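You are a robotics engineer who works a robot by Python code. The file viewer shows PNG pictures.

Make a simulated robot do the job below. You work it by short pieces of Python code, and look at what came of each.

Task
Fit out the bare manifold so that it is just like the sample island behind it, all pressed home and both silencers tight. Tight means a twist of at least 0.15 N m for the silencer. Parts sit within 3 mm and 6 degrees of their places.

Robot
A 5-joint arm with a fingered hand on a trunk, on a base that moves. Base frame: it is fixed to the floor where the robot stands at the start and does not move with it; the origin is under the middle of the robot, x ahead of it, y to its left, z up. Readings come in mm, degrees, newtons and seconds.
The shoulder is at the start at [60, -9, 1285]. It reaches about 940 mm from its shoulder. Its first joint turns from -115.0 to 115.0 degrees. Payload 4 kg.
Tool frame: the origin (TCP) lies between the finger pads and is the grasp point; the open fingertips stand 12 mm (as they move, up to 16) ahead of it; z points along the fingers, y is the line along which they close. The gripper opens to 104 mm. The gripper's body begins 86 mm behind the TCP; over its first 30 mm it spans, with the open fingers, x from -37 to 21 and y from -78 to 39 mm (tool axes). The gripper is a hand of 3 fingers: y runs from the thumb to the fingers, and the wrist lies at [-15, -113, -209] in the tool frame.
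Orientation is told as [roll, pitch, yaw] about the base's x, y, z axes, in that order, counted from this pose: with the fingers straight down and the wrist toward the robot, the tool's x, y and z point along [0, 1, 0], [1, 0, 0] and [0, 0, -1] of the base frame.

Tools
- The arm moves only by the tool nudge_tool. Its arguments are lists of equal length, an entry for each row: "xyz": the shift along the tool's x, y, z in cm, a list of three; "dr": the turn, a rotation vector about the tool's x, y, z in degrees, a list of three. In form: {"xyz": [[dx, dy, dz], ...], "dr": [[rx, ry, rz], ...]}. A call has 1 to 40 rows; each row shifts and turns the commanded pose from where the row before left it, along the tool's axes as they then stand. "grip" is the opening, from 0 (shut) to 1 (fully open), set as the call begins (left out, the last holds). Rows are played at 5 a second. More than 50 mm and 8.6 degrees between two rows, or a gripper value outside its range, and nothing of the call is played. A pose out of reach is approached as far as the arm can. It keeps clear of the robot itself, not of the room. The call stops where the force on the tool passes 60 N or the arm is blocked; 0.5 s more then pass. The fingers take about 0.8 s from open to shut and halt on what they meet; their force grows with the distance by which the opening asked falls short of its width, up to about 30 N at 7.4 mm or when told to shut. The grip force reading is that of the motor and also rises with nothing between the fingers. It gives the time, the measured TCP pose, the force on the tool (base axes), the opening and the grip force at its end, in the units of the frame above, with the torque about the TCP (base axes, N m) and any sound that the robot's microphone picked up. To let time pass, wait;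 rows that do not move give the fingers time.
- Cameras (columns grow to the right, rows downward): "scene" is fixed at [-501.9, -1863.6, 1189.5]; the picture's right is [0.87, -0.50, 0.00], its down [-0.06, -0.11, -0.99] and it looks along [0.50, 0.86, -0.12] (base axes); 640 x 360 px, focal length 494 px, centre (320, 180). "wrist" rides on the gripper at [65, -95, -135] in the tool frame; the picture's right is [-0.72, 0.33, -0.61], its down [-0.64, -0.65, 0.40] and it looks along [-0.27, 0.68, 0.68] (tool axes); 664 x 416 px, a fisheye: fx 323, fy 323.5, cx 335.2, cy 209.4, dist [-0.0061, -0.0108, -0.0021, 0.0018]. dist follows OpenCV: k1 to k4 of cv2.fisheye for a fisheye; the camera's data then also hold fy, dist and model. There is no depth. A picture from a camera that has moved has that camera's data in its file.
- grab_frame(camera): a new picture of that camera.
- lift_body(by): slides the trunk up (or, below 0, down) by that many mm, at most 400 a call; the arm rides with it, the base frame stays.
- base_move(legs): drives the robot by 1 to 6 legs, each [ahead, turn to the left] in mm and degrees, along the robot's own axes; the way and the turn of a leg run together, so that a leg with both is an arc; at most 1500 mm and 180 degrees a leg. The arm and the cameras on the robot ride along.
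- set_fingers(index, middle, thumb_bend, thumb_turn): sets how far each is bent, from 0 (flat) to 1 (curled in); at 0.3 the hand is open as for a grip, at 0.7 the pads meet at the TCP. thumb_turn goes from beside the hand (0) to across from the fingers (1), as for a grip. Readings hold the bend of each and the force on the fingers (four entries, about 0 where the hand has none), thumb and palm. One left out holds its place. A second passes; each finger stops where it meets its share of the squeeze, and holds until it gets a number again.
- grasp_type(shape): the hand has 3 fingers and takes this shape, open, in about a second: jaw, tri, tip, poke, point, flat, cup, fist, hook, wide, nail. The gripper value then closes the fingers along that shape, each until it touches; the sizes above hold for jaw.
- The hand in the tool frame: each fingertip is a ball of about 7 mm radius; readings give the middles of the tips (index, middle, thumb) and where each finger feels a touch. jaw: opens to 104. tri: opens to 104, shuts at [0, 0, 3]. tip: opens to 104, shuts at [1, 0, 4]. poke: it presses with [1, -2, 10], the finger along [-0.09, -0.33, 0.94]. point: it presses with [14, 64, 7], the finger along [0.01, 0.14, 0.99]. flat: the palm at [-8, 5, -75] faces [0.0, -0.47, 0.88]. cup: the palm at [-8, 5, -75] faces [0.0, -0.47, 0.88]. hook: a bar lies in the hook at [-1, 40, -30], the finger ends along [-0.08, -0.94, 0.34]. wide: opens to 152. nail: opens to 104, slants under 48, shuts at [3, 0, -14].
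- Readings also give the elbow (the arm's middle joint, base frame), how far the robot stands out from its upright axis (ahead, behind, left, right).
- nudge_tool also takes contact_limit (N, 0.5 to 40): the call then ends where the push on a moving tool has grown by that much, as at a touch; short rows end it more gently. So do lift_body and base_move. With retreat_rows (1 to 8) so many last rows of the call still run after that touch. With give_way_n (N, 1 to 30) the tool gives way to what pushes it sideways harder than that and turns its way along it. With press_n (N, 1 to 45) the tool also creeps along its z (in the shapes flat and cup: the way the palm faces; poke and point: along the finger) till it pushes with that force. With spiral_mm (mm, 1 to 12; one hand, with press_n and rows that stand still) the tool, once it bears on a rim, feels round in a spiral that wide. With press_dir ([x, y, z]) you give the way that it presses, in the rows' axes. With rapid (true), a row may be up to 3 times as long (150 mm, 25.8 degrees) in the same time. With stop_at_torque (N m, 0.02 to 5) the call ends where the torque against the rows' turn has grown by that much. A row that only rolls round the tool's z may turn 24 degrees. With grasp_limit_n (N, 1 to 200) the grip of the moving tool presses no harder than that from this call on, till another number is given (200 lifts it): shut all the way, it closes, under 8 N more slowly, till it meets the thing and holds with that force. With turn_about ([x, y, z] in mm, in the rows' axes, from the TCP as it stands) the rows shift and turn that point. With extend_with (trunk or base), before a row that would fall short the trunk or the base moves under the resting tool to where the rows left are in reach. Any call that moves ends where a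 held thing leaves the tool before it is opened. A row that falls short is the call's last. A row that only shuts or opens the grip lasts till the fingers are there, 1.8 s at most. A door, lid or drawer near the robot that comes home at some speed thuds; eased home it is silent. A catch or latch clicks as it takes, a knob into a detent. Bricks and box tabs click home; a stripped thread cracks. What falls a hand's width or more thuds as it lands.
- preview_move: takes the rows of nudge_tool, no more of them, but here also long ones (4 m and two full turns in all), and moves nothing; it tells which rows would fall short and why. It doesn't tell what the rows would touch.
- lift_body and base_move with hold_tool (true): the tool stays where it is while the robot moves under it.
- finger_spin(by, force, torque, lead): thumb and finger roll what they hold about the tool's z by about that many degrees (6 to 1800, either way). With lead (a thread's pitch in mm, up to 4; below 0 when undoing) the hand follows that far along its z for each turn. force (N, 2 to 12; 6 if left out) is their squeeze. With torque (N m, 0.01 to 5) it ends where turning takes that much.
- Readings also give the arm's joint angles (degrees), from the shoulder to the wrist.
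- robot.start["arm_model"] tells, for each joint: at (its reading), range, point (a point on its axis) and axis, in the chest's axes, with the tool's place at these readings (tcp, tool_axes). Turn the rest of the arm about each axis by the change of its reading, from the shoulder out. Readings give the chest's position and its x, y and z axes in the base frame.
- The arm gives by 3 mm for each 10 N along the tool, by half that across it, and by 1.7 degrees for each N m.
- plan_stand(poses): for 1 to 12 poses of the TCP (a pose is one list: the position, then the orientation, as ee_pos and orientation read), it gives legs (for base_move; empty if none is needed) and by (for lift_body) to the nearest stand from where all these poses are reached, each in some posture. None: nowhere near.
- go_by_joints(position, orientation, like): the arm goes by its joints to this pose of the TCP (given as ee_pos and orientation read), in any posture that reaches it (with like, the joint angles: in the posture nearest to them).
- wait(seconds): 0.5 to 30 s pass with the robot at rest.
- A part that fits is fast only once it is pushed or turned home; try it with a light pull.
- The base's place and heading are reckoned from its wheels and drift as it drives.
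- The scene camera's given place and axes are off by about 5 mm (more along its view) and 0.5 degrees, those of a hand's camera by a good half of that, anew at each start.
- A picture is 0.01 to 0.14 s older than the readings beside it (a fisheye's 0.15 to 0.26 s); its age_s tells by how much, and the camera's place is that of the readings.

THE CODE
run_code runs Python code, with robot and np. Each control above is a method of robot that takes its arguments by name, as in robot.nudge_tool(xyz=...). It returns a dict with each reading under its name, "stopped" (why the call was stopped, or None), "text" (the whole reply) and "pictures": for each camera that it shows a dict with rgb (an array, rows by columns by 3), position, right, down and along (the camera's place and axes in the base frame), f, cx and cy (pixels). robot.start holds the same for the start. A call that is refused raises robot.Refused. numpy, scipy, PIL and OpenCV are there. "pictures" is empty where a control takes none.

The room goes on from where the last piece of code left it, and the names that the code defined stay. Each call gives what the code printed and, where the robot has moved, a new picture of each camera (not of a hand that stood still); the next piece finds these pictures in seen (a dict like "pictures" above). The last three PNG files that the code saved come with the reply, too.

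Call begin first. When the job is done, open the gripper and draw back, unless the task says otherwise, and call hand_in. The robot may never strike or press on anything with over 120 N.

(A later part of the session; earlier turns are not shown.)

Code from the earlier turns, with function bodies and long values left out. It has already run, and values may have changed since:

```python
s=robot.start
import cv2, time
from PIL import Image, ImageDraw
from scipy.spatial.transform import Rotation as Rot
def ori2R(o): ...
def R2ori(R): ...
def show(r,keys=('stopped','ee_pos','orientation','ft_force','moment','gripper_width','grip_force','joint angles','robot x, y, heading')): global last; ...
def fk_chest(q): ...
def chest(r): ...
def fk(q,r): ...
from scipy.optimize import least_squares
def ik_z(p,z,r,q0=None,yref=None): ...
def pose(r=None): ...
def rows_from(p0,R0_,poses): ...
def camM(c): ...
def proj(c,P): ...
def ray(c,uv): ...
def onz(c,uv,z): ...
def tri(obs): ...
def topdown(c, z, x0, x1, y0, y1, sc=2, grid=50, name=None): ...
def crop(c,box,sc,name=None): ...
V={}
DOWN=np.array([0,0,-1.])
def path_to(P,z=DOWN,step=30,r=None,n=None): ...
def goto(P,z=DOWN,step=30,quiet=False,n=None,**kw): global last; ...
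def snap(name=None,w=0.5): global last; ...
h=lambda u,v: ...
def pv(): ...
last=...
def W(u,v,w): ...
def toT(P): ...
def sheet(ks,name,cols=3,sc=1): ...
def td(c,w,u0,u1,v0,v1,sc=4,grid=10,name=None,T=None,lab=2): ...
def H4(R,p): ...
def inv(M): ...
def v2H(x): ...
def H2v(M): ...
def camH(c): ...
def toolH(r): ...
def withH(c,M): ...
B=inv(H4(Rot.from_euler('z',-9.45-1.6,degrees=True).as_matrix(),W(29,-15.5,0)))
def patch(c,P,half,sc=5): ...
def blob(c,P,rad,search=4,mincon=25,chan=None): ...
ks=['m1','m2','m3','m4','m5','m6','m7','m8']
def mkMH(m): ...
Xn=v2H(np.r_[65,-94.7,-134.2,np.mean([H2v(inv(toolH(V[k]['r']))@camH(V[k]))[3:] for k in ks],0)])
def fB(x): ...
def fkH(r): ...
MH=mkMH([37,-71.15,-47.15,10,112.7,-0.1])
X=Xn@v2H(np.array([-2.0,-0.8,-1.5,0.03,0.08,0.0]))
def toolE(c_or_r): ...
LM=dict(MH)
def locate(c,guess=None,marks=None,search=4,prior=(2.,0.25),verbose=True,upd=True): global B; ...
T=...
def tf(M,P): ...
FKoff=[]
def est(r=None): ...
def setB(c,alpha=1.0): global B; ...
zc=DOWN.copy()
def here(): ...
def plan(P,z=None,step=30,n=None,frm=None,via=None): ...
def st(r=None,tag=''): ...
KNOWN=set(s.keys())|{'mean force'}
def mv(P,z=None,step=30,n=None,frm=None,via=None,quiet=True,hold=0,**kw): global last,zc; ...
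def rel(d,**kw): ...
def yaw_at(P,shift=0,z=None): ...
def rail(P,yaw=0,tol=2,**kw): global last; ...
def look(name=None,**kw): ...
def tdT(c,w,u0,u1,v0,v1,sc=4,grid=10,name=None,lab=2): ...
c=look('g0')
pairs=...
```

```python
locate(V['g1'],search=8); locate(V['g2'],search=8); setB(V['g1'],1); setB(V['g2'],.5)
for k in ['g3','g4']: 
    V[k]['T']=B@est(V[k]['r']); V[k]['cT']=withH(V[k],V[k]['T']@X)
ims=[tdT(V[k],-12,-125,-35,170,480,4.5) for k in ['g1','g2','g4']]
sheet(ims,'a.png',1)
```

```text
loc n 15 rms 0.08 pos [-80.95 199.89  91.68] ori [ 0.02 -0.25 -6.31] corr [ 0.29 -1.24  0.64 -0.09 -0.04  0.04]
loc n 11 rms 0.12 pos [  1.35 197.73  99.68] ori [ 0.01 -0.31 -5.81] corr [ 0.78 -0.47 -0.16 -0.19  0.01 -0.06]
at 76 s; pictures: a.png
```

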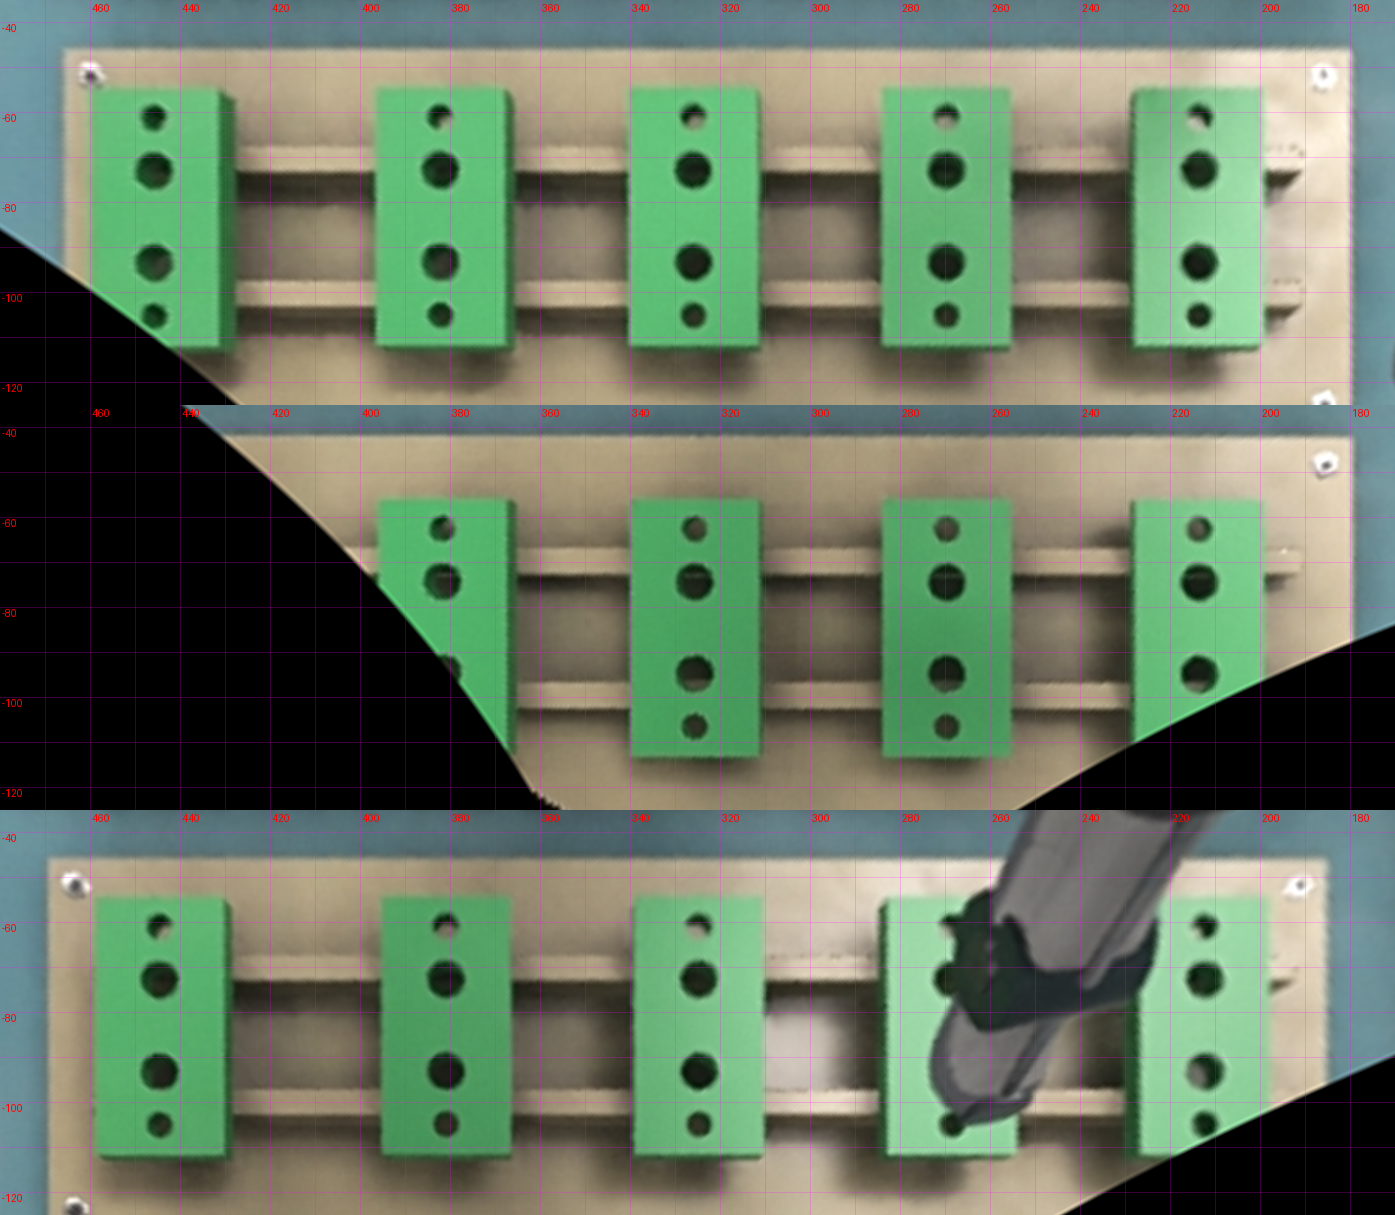

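```python
GV=[214,270,326,382,445]
gobs={}
for k in ['g1','g2','g3','g4']:
    for i,v in enumerate(GV):
        for nm,du,rad in (('p',-21.5,2.8),('a',-10,4),('b',10,4),('q',21.5,2.8)):
            b=blob(V[k]['cT'],(-84+du,v,-9),rad,4,chan=1)
            if b: gobs[(k,i,nm)]=b[0]
for i in range(5):
    for nm in 'pabq':
        o=[(V[k]['cT'],gobs[(k,i,nm)]) for k in ['g1','g2','g3','g4'] if (k,i,nm) in gobs]
        if len(o)>1: P,e=tri(o); print(i,nm,P.round(2),e)
ims=[tdT(V[k],20,-20,110,170,480,4.5) for k in ['g1','g2','g3']]
sheet(ims,'a.png',1)
```

```text
0 b [-74.4  214.62  -8.16] [0.1, 0.4, 0.4]
0 q [-62.88 214.67  -7.88] [0.4, 0.3]
1 p [-106.19  269.71   -7.98] [0.1, 0.1]
1 a [-94.57 269.74  -8.29] [0.1, 0.1]
1 b [-74.72 269.75  -7.44] [0.1, 0.1]
1 q [-63.25 269.76  -6.36] [0.1, 0.1]
2 p [-106.02  325.06   -8.41] [0.1, 0.4, 0.4]
2 a [-94.38 325.07  -8.62] [0.1, 0.4, 0.4]
2 b [-74.29 325.12  -8.47] [0.1, 0.5, 0.4]
2 q [-63.17 325.01  -7.12] [0.3, 0.5, 0.7]
3 p [-106.23  380.21   -7.24] [0.3, 0.2, 0.4]
3 a [-94.66 380.23  -7.39] [0.3, 0.2, 0.4]
3 b [-74.67 380.22  -7.3 ] [0.2, 0.2, 0.4]
3 q [-63.05 380.15  -7.1 ] [0.1, 0.7, 0.4, 0.7]
4 b [-74.46 442.91  -8.03] [0.1, 0.2]
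4 q [-63.37 442.36  -6.74] [0.3, 0.2, 0.5]
at 76 s; pictures: a.png
```

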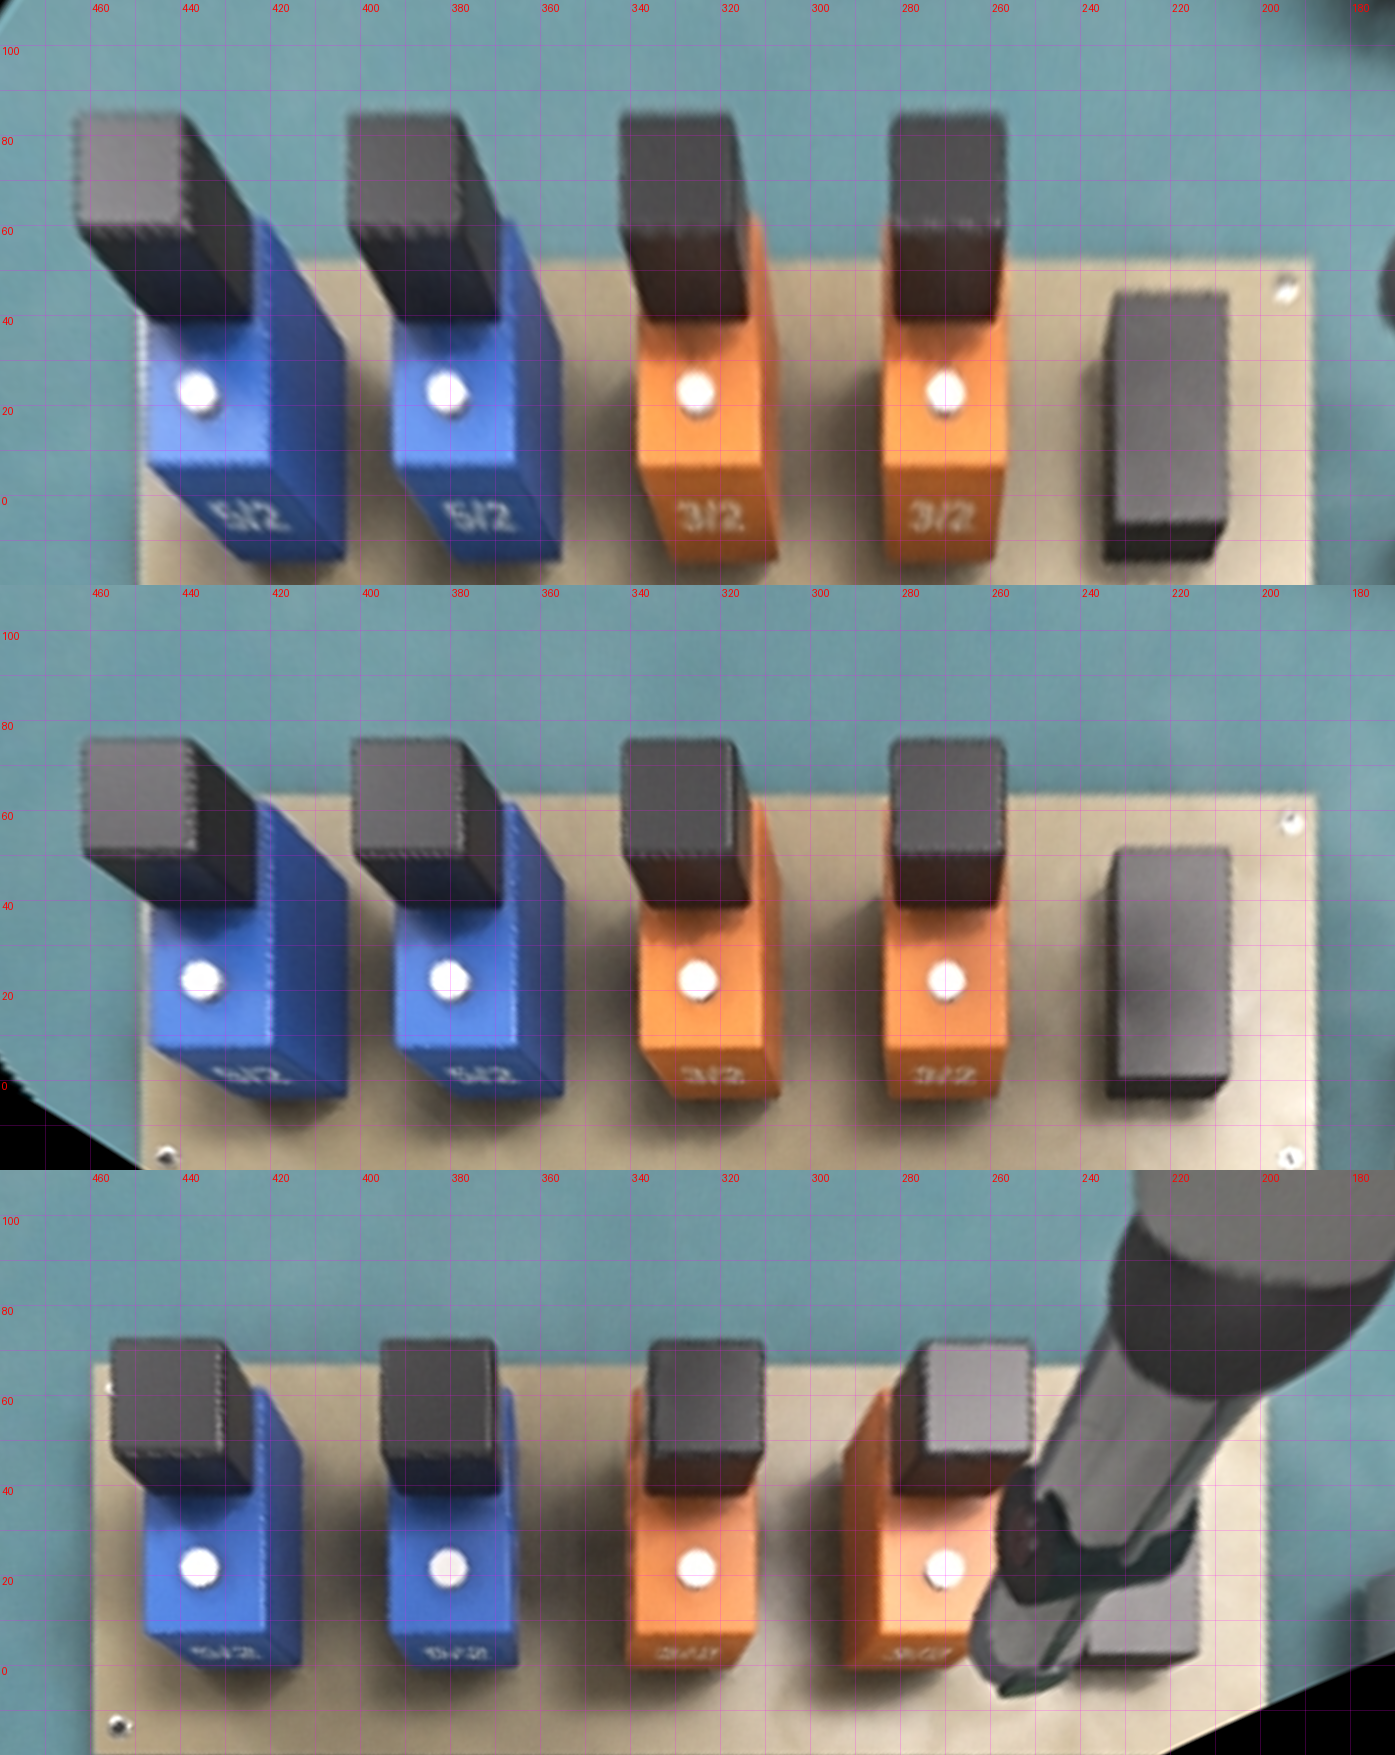

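```python
mv([-60,250,110])
print(rail([-60,-220,100])); st()
mv([-90,-150,80]); c=look('h0'); locate(c,search=12); setB(c)
mv([-90,-260,70]); look('h1')
mv([-10,-290,70]); look('h2')
mv([-130,-330,40]); look('h3')
sheet(['h0','h1','h2','h3'],'a.png',2)
```

```text
105.88080576299228
 pos [-64.4 357.9 111.7] ori [ 0.2 -0.2 -0.9] F [-0.1  0.1 -0.8] w 103.8 gf 0.0 stop None 
Traceback (most recent call last):
  File "code22", line 4, in <module>
    mv([-90,-150,80]); c=look('h0'); locate(c,search=12); setB(c)
    ~~^^^^^^^^^^^^^^^
  File "code18", line 44, in mv
    (xyz,dr),z=plan(P,z,step,n,frm,via)
               ~~~~^^^^^^^^^^^^^^^^^^^^
  File "code18", line 33, in plan
    if e>1: raise Exception(f'unreachable {tf(B,PP)} {q} {e}')
            ^^^^^^^^^^^^^^^^^^^^^^^^^^^^^^^^^^^^^^^^^^^^^^^^^^
Exception: unreachable [-74.95662368 148.87143202  98.62718174] [112.          46.1908642    0.         107.20006738   0.
 -10.37177046  -0.91055379] 16.6787150553144
at 78 s; pictures: scene, wrist
```

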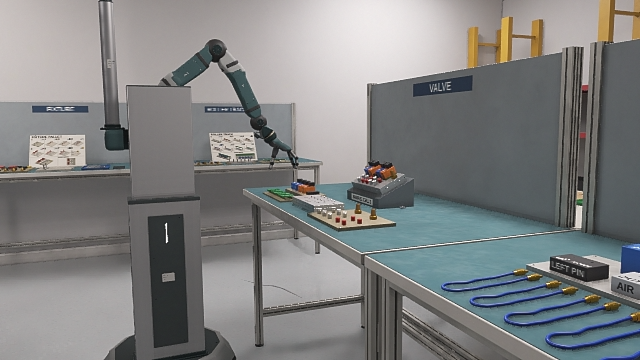

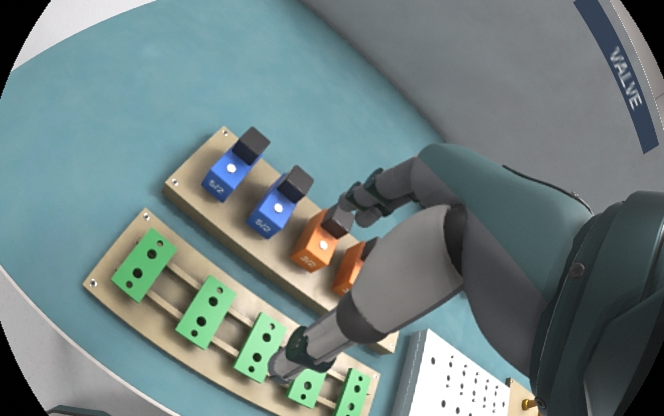

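```python
def shoulderT(r=None):
    c_,C=chest(r or last); return tf(B,c_+C[:,0]*60), B[:3,:3]@C[:,0]
def rail_shift(P,yaw=0):
    S,d=shoulderT(); n=np.array([-np.sin(np.radians(yaw)),np.cos(np.radians(yaw)),0])
    sh=((np.array(P)-S)@n-15)/(d@n)
    for _ in range(3):
        y0=yaw_at(P,sh); y1=yaw_at(P,sh+5); dd=(yaw-y0)/((y1-y0)/5)
        assert abs(dd)<60,(sh,dd); sh+=dd
    return sh
def rail(P,yaw=0,tol=2,**kw):
    global last
    sh=rail_shift(P,yaw)
    if abs(sh)>tol:
        last=robot.base_move(legs=[[float(sh),0]],**kw)
        if last['stopped']: st()
    return sh
mv([-120,330,40]); c=look('g5'); crop(c,(40,20,340,260),4,'b.png')
mv([-60,358,110])
print(rail([-60,-220,100])); st()
mv([-90,-150,80]); c=look('h0'); locate(c,search=12); setB(c)
mv([-90,-260,70]); look('h1')
mv([-10,-290,70]); look('h2')
mv([-130,-330,40]); look('h3')
sheet(['h0','h1','h2','h3'],'a.png',2)
```

```text
-583.6129140380164
 pos [ -40.5 -232.4  113.1] ori [ 0.   0.  -0.3] F [ 0.4 -0.7  0.2] w 103.8 gf 0.0 stop None 
loc n 20 rms 0.13 pos [ -89.68 -145.52   80.24] ori [ 0.16 -0.25  8.63] corr [-1.62  3.76  1.88 -0.03 -0.06 -0.42]
at 92 s; pictures: scene, wrist, b.png, a.png
```

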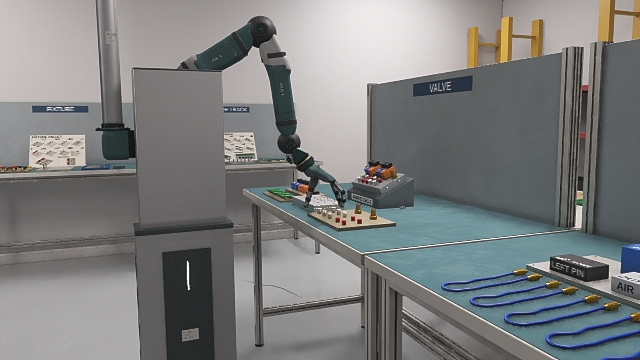

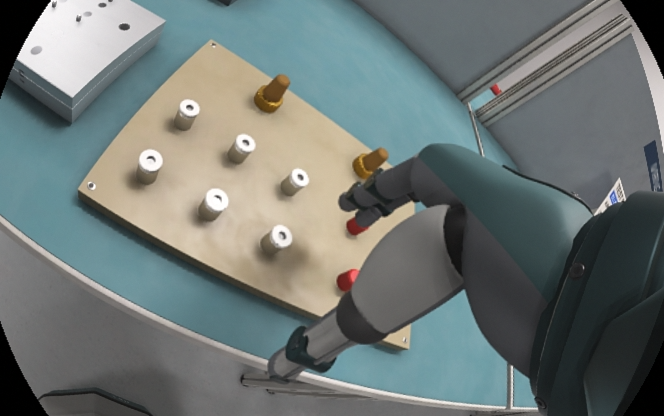

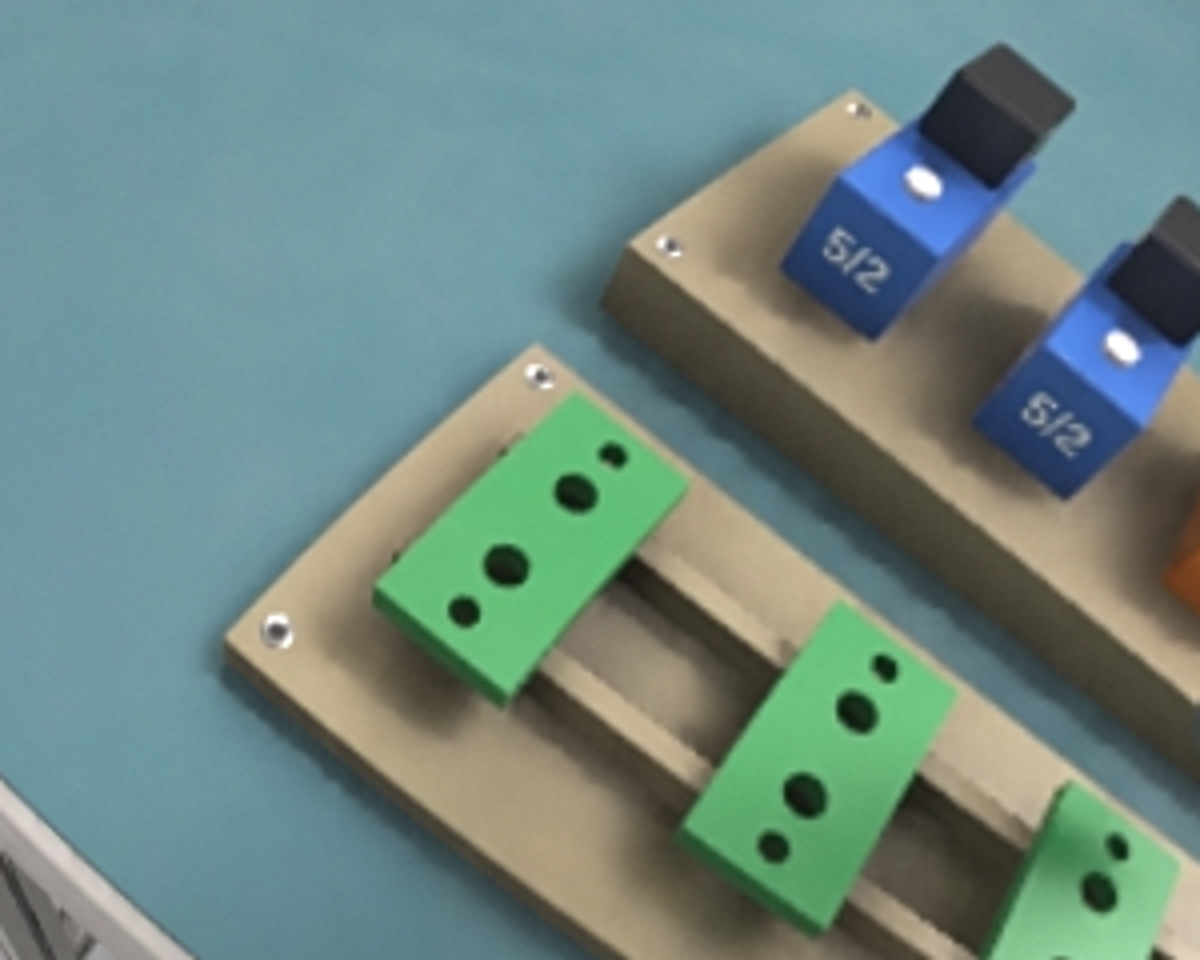

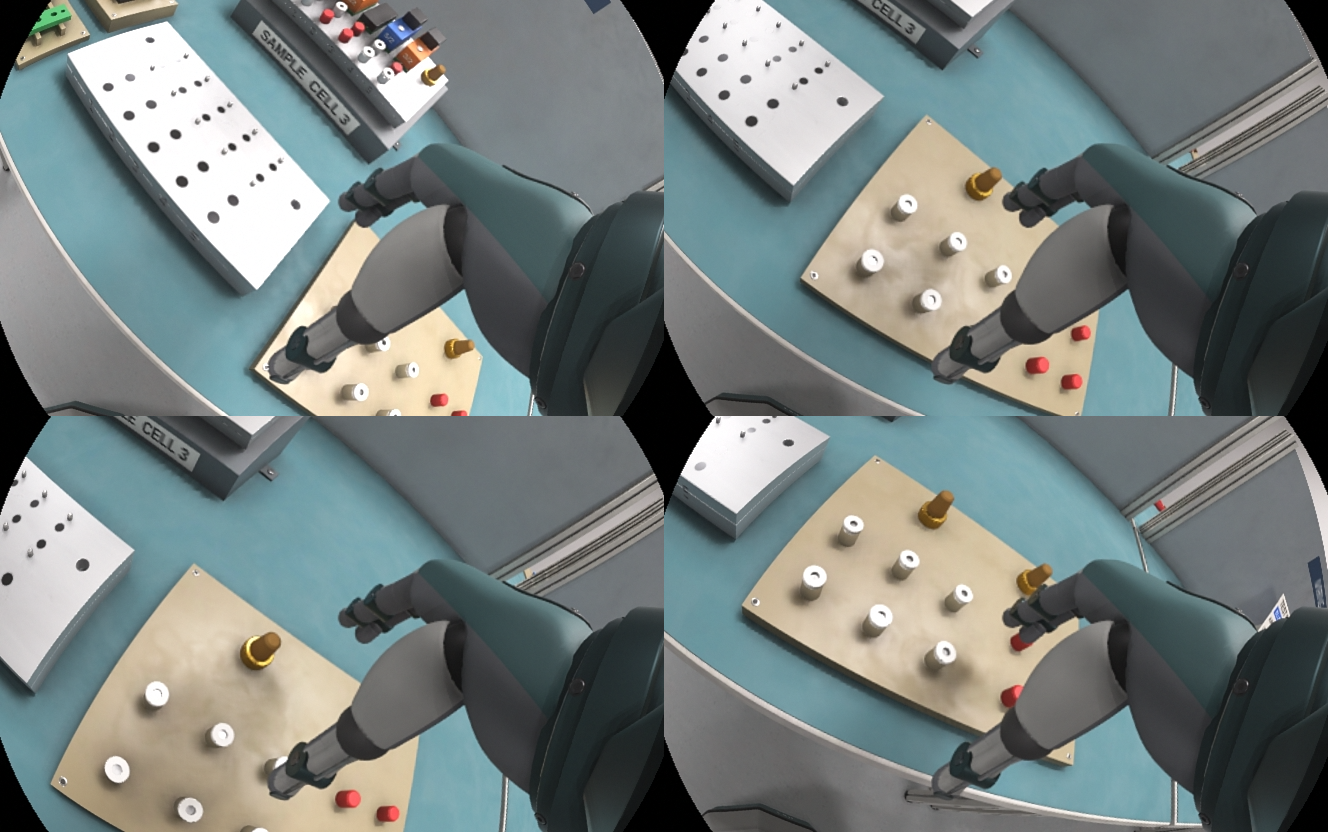

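```python
locate(V['h1']); locate(V['h2'])
mv([-130,-380,70]); look('h4')
rail([-60,-400,100]); 
mv([-110,-450,50]); look('h5')
mv([-30,-450,60]); look('h6')
sheet(['h4','h5','h6'],'a.png',2)
crop(V['h3'],(120,60,400,300),5,'b.png')
ims=[tdT(V[k],-23,-140,70,-430,-150,3.5) for k in ['h1','h2','h3','h5']]
sheet(ims,'c.png',2)
```

```text
loc n 12 rms 0.17 pos [ -92.37 -262.17   69.33] ori [-0.16  0.13 -4.03] corr [ 1.35  1.29 -0.85 -0.07 -0.17 -0.06]
loc n 5 rms 0.17 pos [  -8.51 -285.34   68.01] ori [ 0.   -0.22 -6.03] corr [ 1.52  2.98 -1.98 -0.1  -0.01  0.04]
at 98 s; pictures: scene, wrist, a.png, b.png, c.png
```

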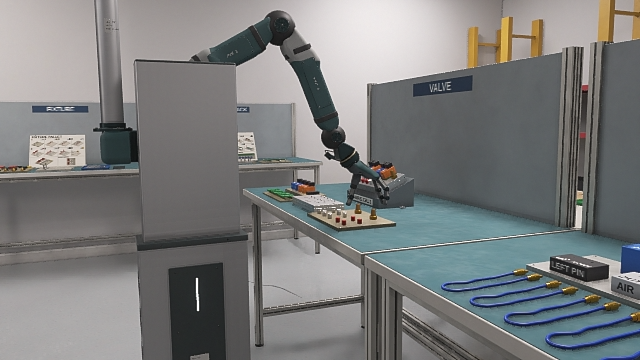

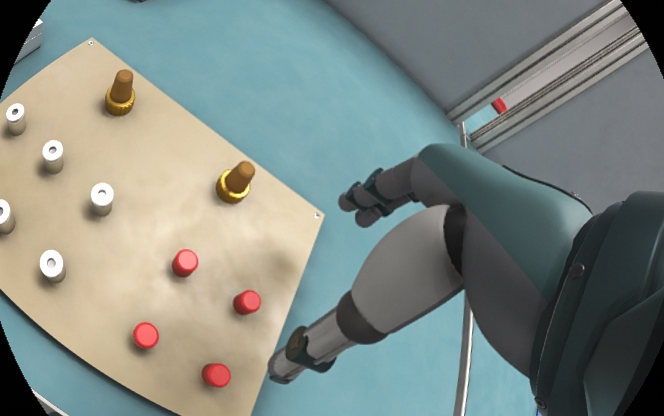

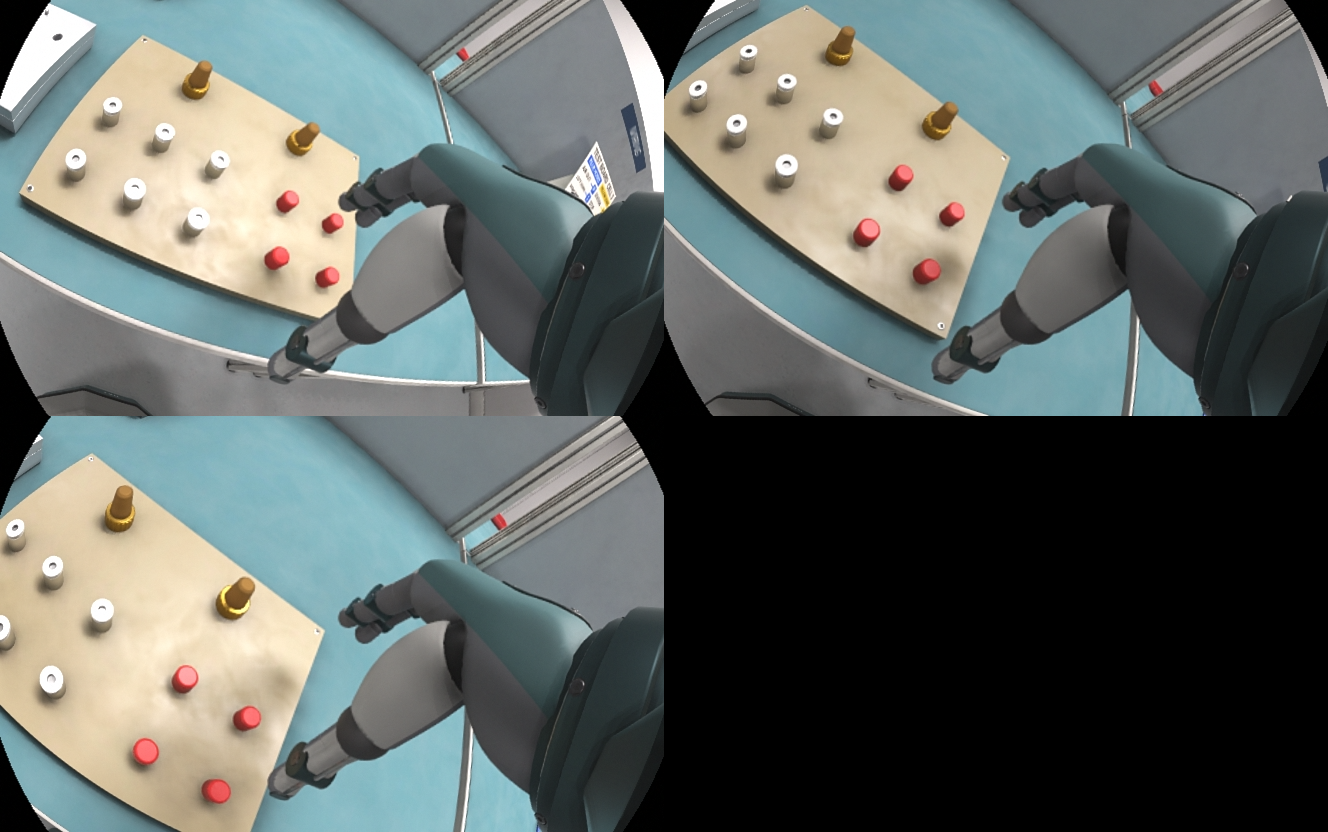

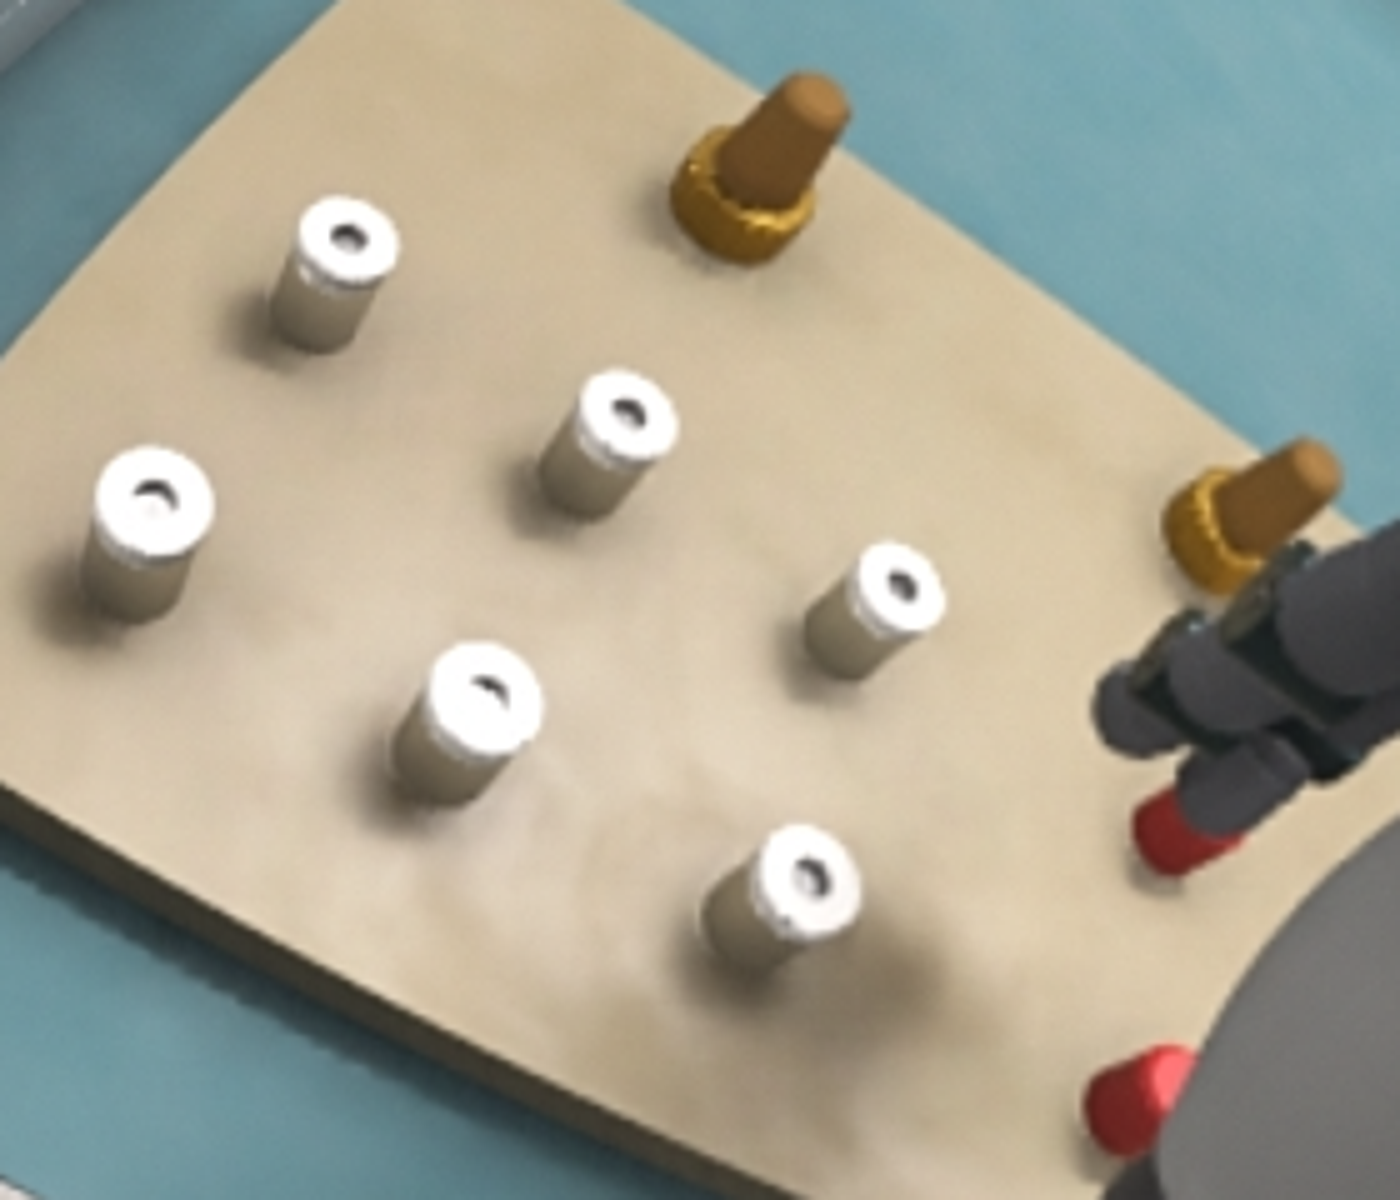

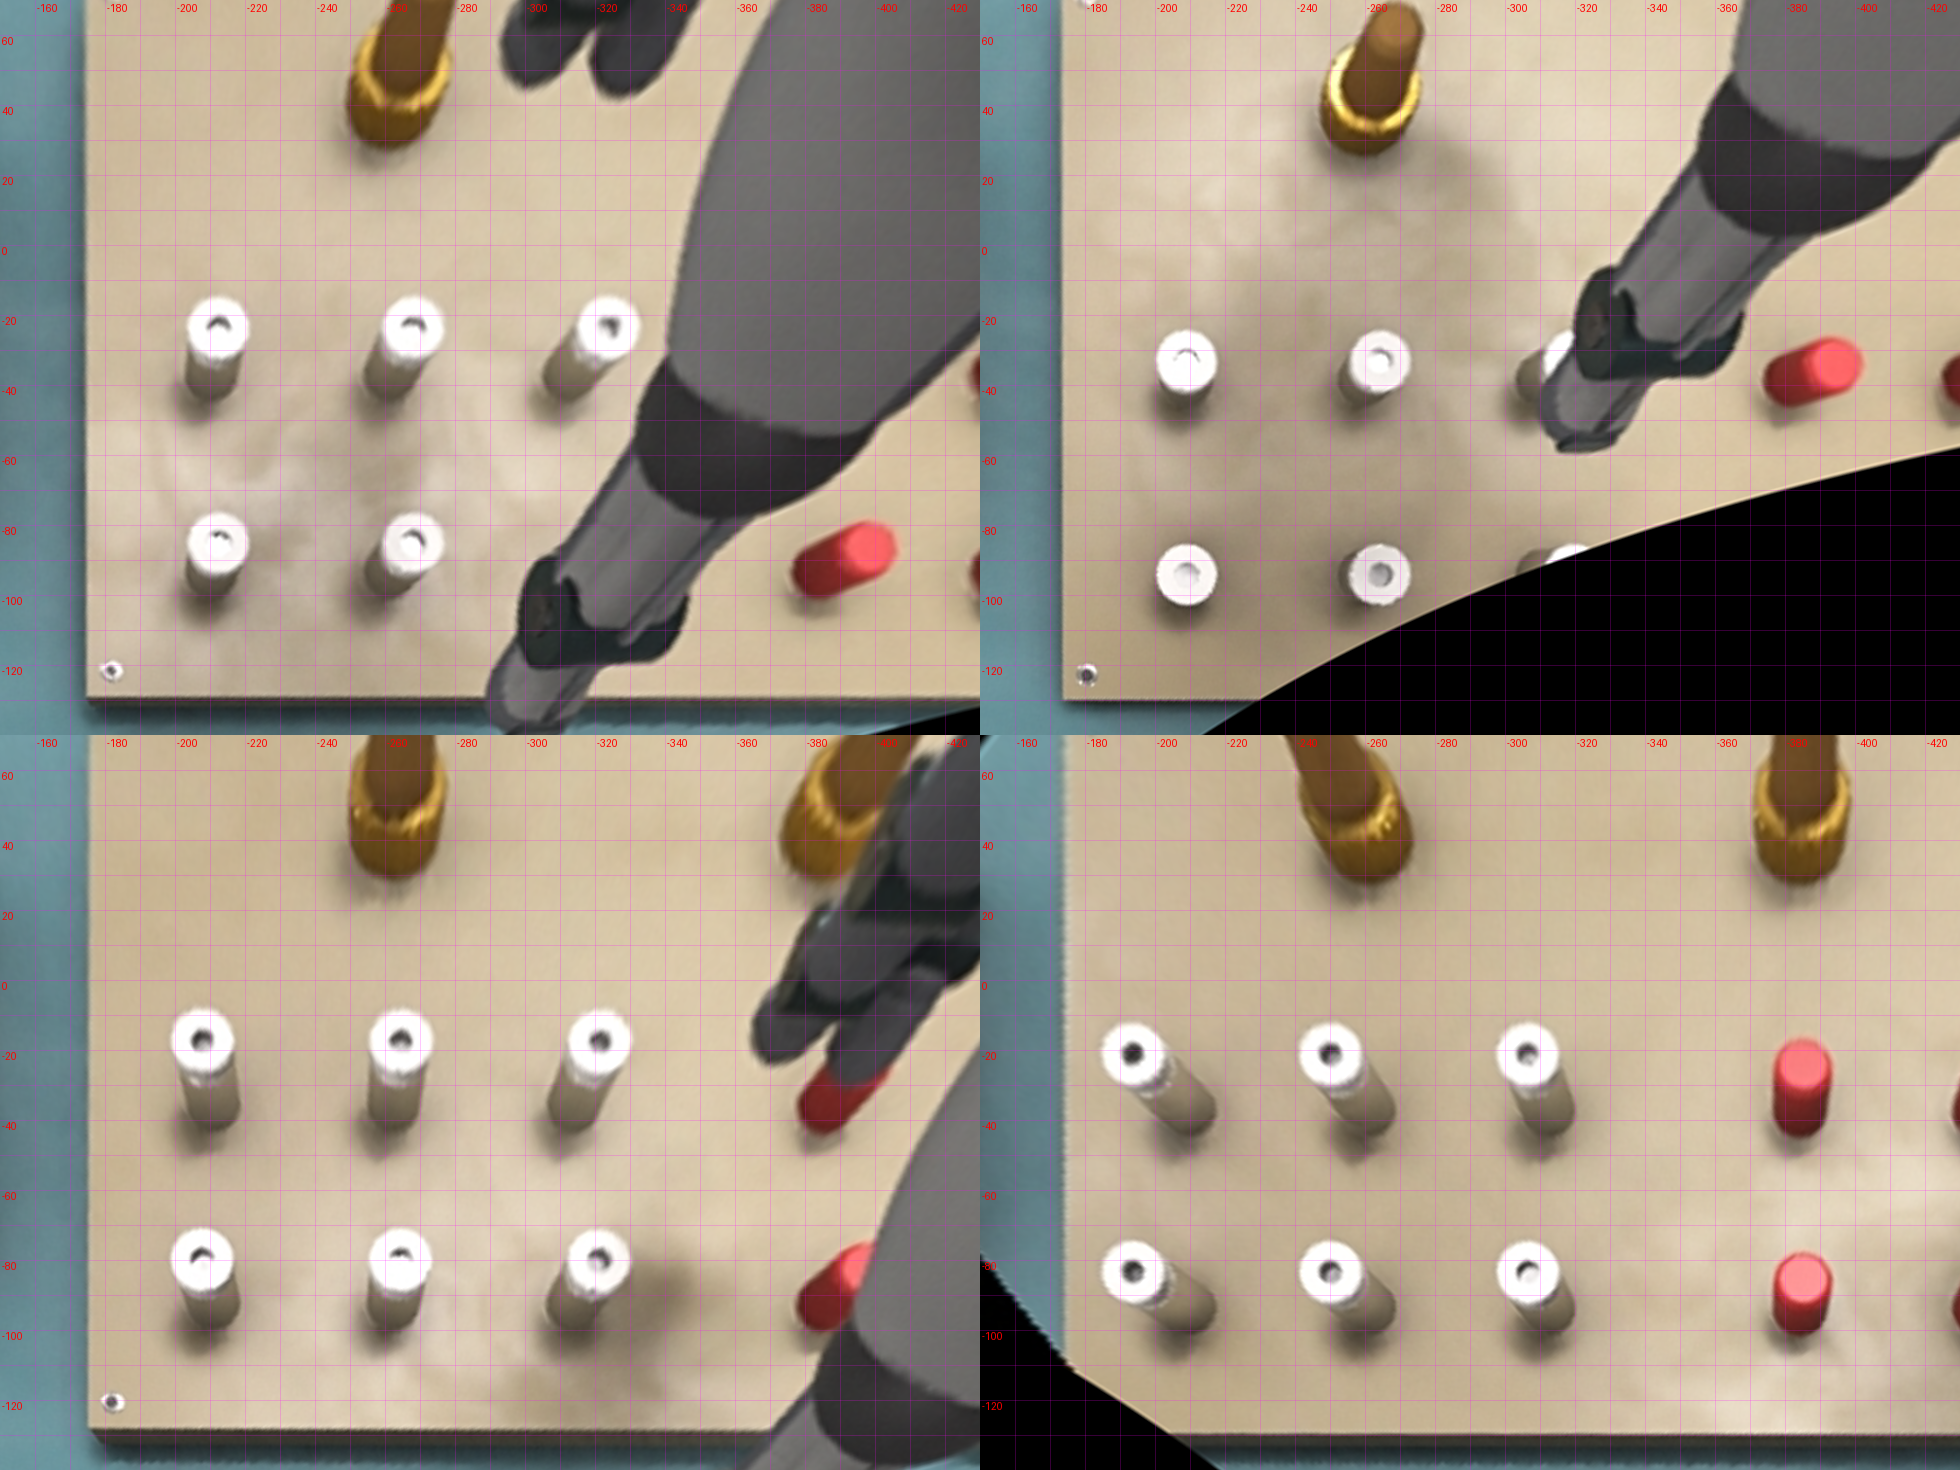

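```python
def hit(c,u,v,w): return proj(c['cT'],np.array([u,v,w],float))
def p_(k,px,py,ox=0,oy=0): return (V[k]['cT'],hit(V[k],70-(py-oy)/3.5,-150-(px-ox)/3.5,-23))
print('fit top',tri([p_('h1',218,327),p_('h2',1187,361,980),p_('h3',202,1040,0,735),p_('h5',1132,1053,980,735)]))
print('fit top',tri([p_('h1',413,544),p_('h2',1380,575,980),p_('h3',400,1259,0,735),p_('h5',1331,1271,980,735)]))
print('plug',tri([(V['h5']['cT'],(867.5-664,228.5)),(V['h6']['cT'],(146,334)),(V['h4']['cT'],(280,255.5))]))
print('siltop',tri([(V['h5']['cT'],(847.5-664,32)),(V['h6']['cT'],(124.5,76)),(V['h4']['cT'],(205.5,66)),(V['h2']['cT'],(271,641-416))]))
print('screw',tri([p_('h1',111,671),p_('h2',1087,675,980),p_('h3',112,1402,0,735)]))
crop(V['m3'],(130,0,370,130),6,'a.png')
crop(V['h6'],(90,50,290,400),4,'b.png')
```

```text
fit top (array([ -37.9474048 , -210.32863449,   -2.49479305]), [0.3, 2.4, 1.8, 0.6])
fit top (array([ -93.65944752, -261.06626801,   -3.424375  ]), [0.2, 2.9, 2.3, 0.8])
plug (array([ -96.14793534, -383.02451778,   -4.73994214]), [0.4, 1.2, 1.2])
siltop (array([  38.2747213 , -261.13278471,    9.82385643]), [1.1, 1.4, 2.4, 2.9])
screw (array([-122.24925362, -181.85282543,  -20.18633483]), [0.3, 1.5, 1.6])
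at 98 s; pictures: a.png, b.png
```

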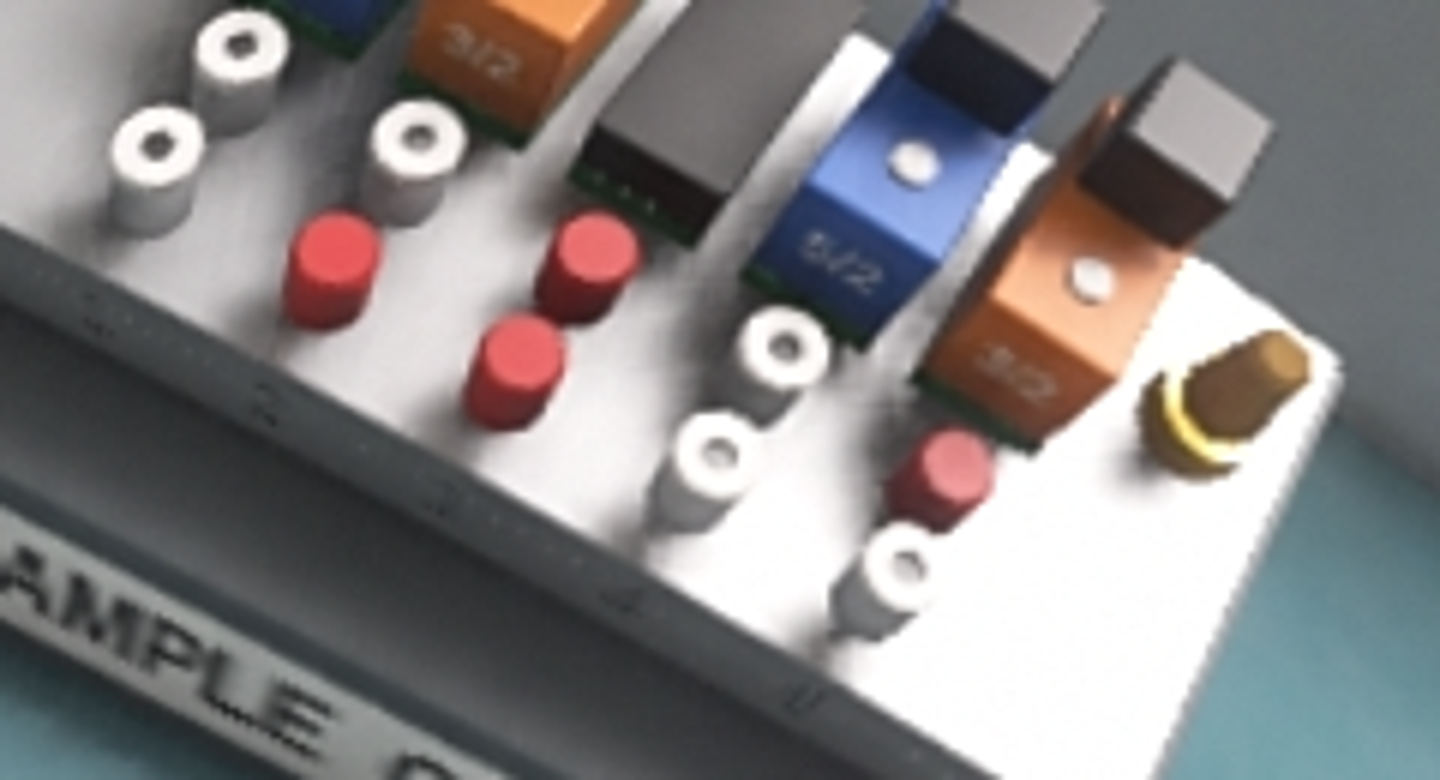

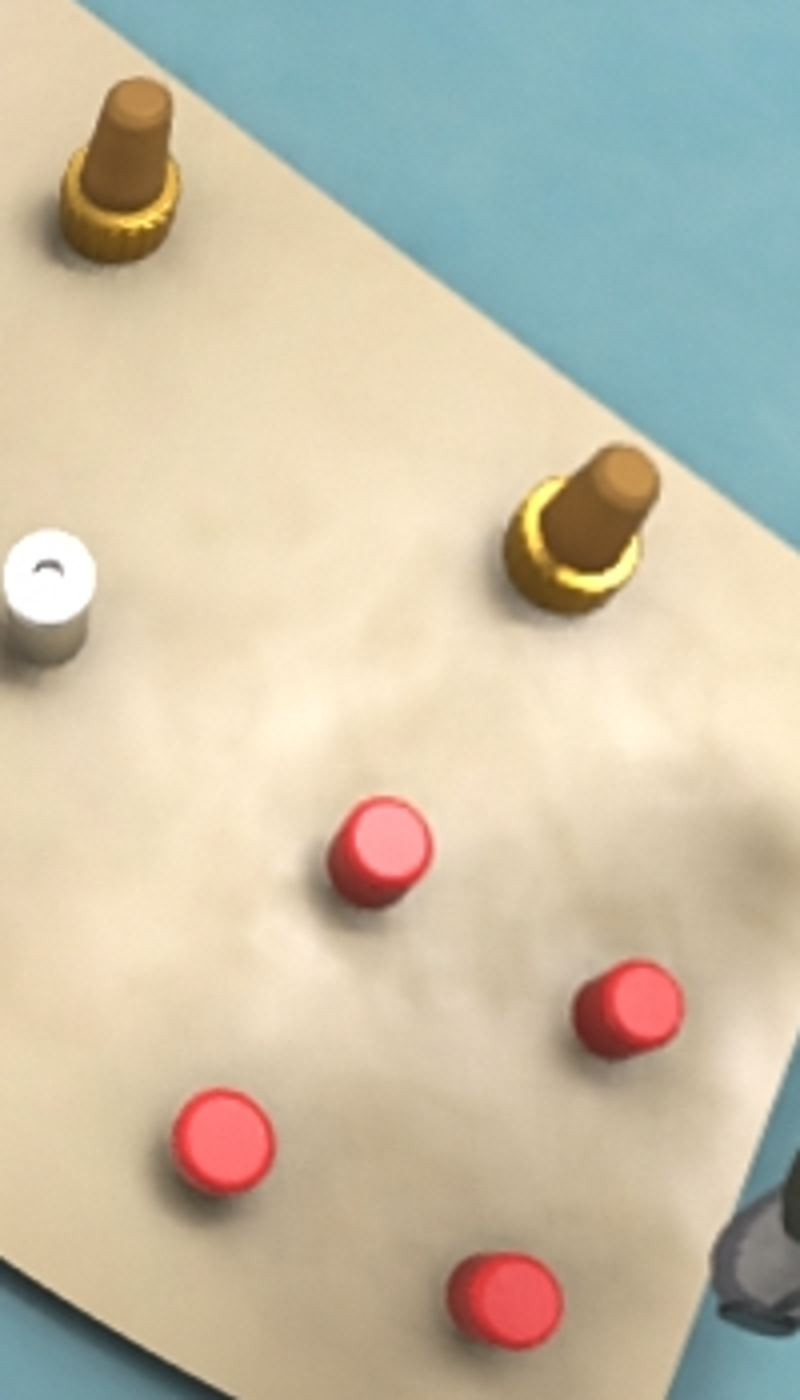

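```python
mv([-60,-420,100])
def grip(g,**kw):
    global last
    last=robot.nudge_tool(xyz=[[0,0,0]],dr=[[0,0,0]],grip=float(g),**kw); return last
def shape(n):
    global last
    last=robot.grasp_type(shape=n); return last
ims=[]
for sh,gs in (('jaw',(0.65,0.53,0.2)),('tri',(0.53,0.25,0.14)),('tip',(0.53,0.25,0.14,0.0)),('nail',(0.25,0.14))):
    shape(sh)
    for g in gs:
        grip(g); c=snap(); print(sh,g,last['gripper_width'],last['fingertips'],last['bend'],last['grip_force'])
        im=Image.fromarray(c['rgb']); d=ImageDraw.Draw(im); cc=withH(c,X)
        for t in last['fingertips']:
            u_,v_=proj(cc,t); rr=7*323/np.linalg.norm(np.array(t)-X[:3,3]); d.ellipse([u_-rr,v_-rr,u_+rr,v_+rr],outline=(255,255,0))
        d.text((245,145),f'{sh} {g}',fill=(255,0,0))
        ims.append(im.crop((240,140,480,380)).resize((480,480),Image.BICUBIC))
sheet(ims,'a.png',4)
```

```text
jaw 0.65 68.2 [[5.9, 40.9, 3.4], [-12.0, 40.2, 3.6], [-0.5, -41.6, 2.4]] [0.44, 0.44, 0.43, 0.99] 0.1
jaw 0.53 55.0 [[6.1, 34.4, 4.1], [-11.9, 33.8, 3.8], [-0.3, -36.4, 3.1]] [0.49, 0.49, 0.49, 1.0] 0.1
jaw 0.2 20.7 [[5.7, 17.2, 4.0], [-11.3, 16.9, 3.8], [-1.2, -17.7, 3.0]] [0.62, 0.63, 0.62, 1.0] 0.0
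tri 0.53 55.0 [[8.6, 35.1, 4.9], [-9.3, 35.4, 4.3], [-0.2, -35.3, 2.8]] [0.48, 0.48, 0.49, 1.0] 0.1
tri 0.25 24.3 [[9.2, 19.5, 3.9], [-8.3, 20.2, 3.5], [-0.2, -20.3, 2.7]] [0.6, 0.6, 0.61, 1.0] 0.0
tri 0.14 14.0 [[8.9, 13.7, 4.9], [-8.9, 14.7, 4.4], [-0.5, -14.9, 2.7]] [0.65, 0.64, 0.65, 1.0] 0.1
tip 0.53 53.7 [[0.1, 33.7, 4.3], [-8.6, -4.6, -47.2], [0.0, -34.6, 3.0]] [0.49, 0.93, 0.49, 1.0] 0.0
tip 0.25 25.1 [[-0.4, 20.2, 3.7], [-8.6, -4.6, -47.2], [-0.5, -21.5, 2.6]] [0.6, 0.93, 0.6, 1.0] 0.0
tip 0.14 14.7 [[1.6, 14.5, 5.0], [-8.8, -3.6, -46.9], [0.1, -14.8, 3.5]] [0.64, 0.93, 0.64, 1.0] 0.1
tip 0.0 0.0 [[1.8, 1.0, 3.2], [-8.9, -4.3, -53.2], [-3.3, -3.6, 0.6]] [0.71, 0.97, 0.72, 1.0] 30.2
nail 0.25 26.3 [[2.3, 20.2, -14.5], [-8.8, -3.8, -46.9], [1.9, -20.7, -15.4]] [0.71, 0.93, 0.5, 1.0] 0.1
nail 0.14 14.8 [[3.1, 13.7, -13.1], [-8.8, -3.8, -46.9], [2.3, -14.8, -15.1]] [0.73, 0.93, 0.5, 1.0] 0.0
at 125 s; pictures: scene, wrist, a.png
```

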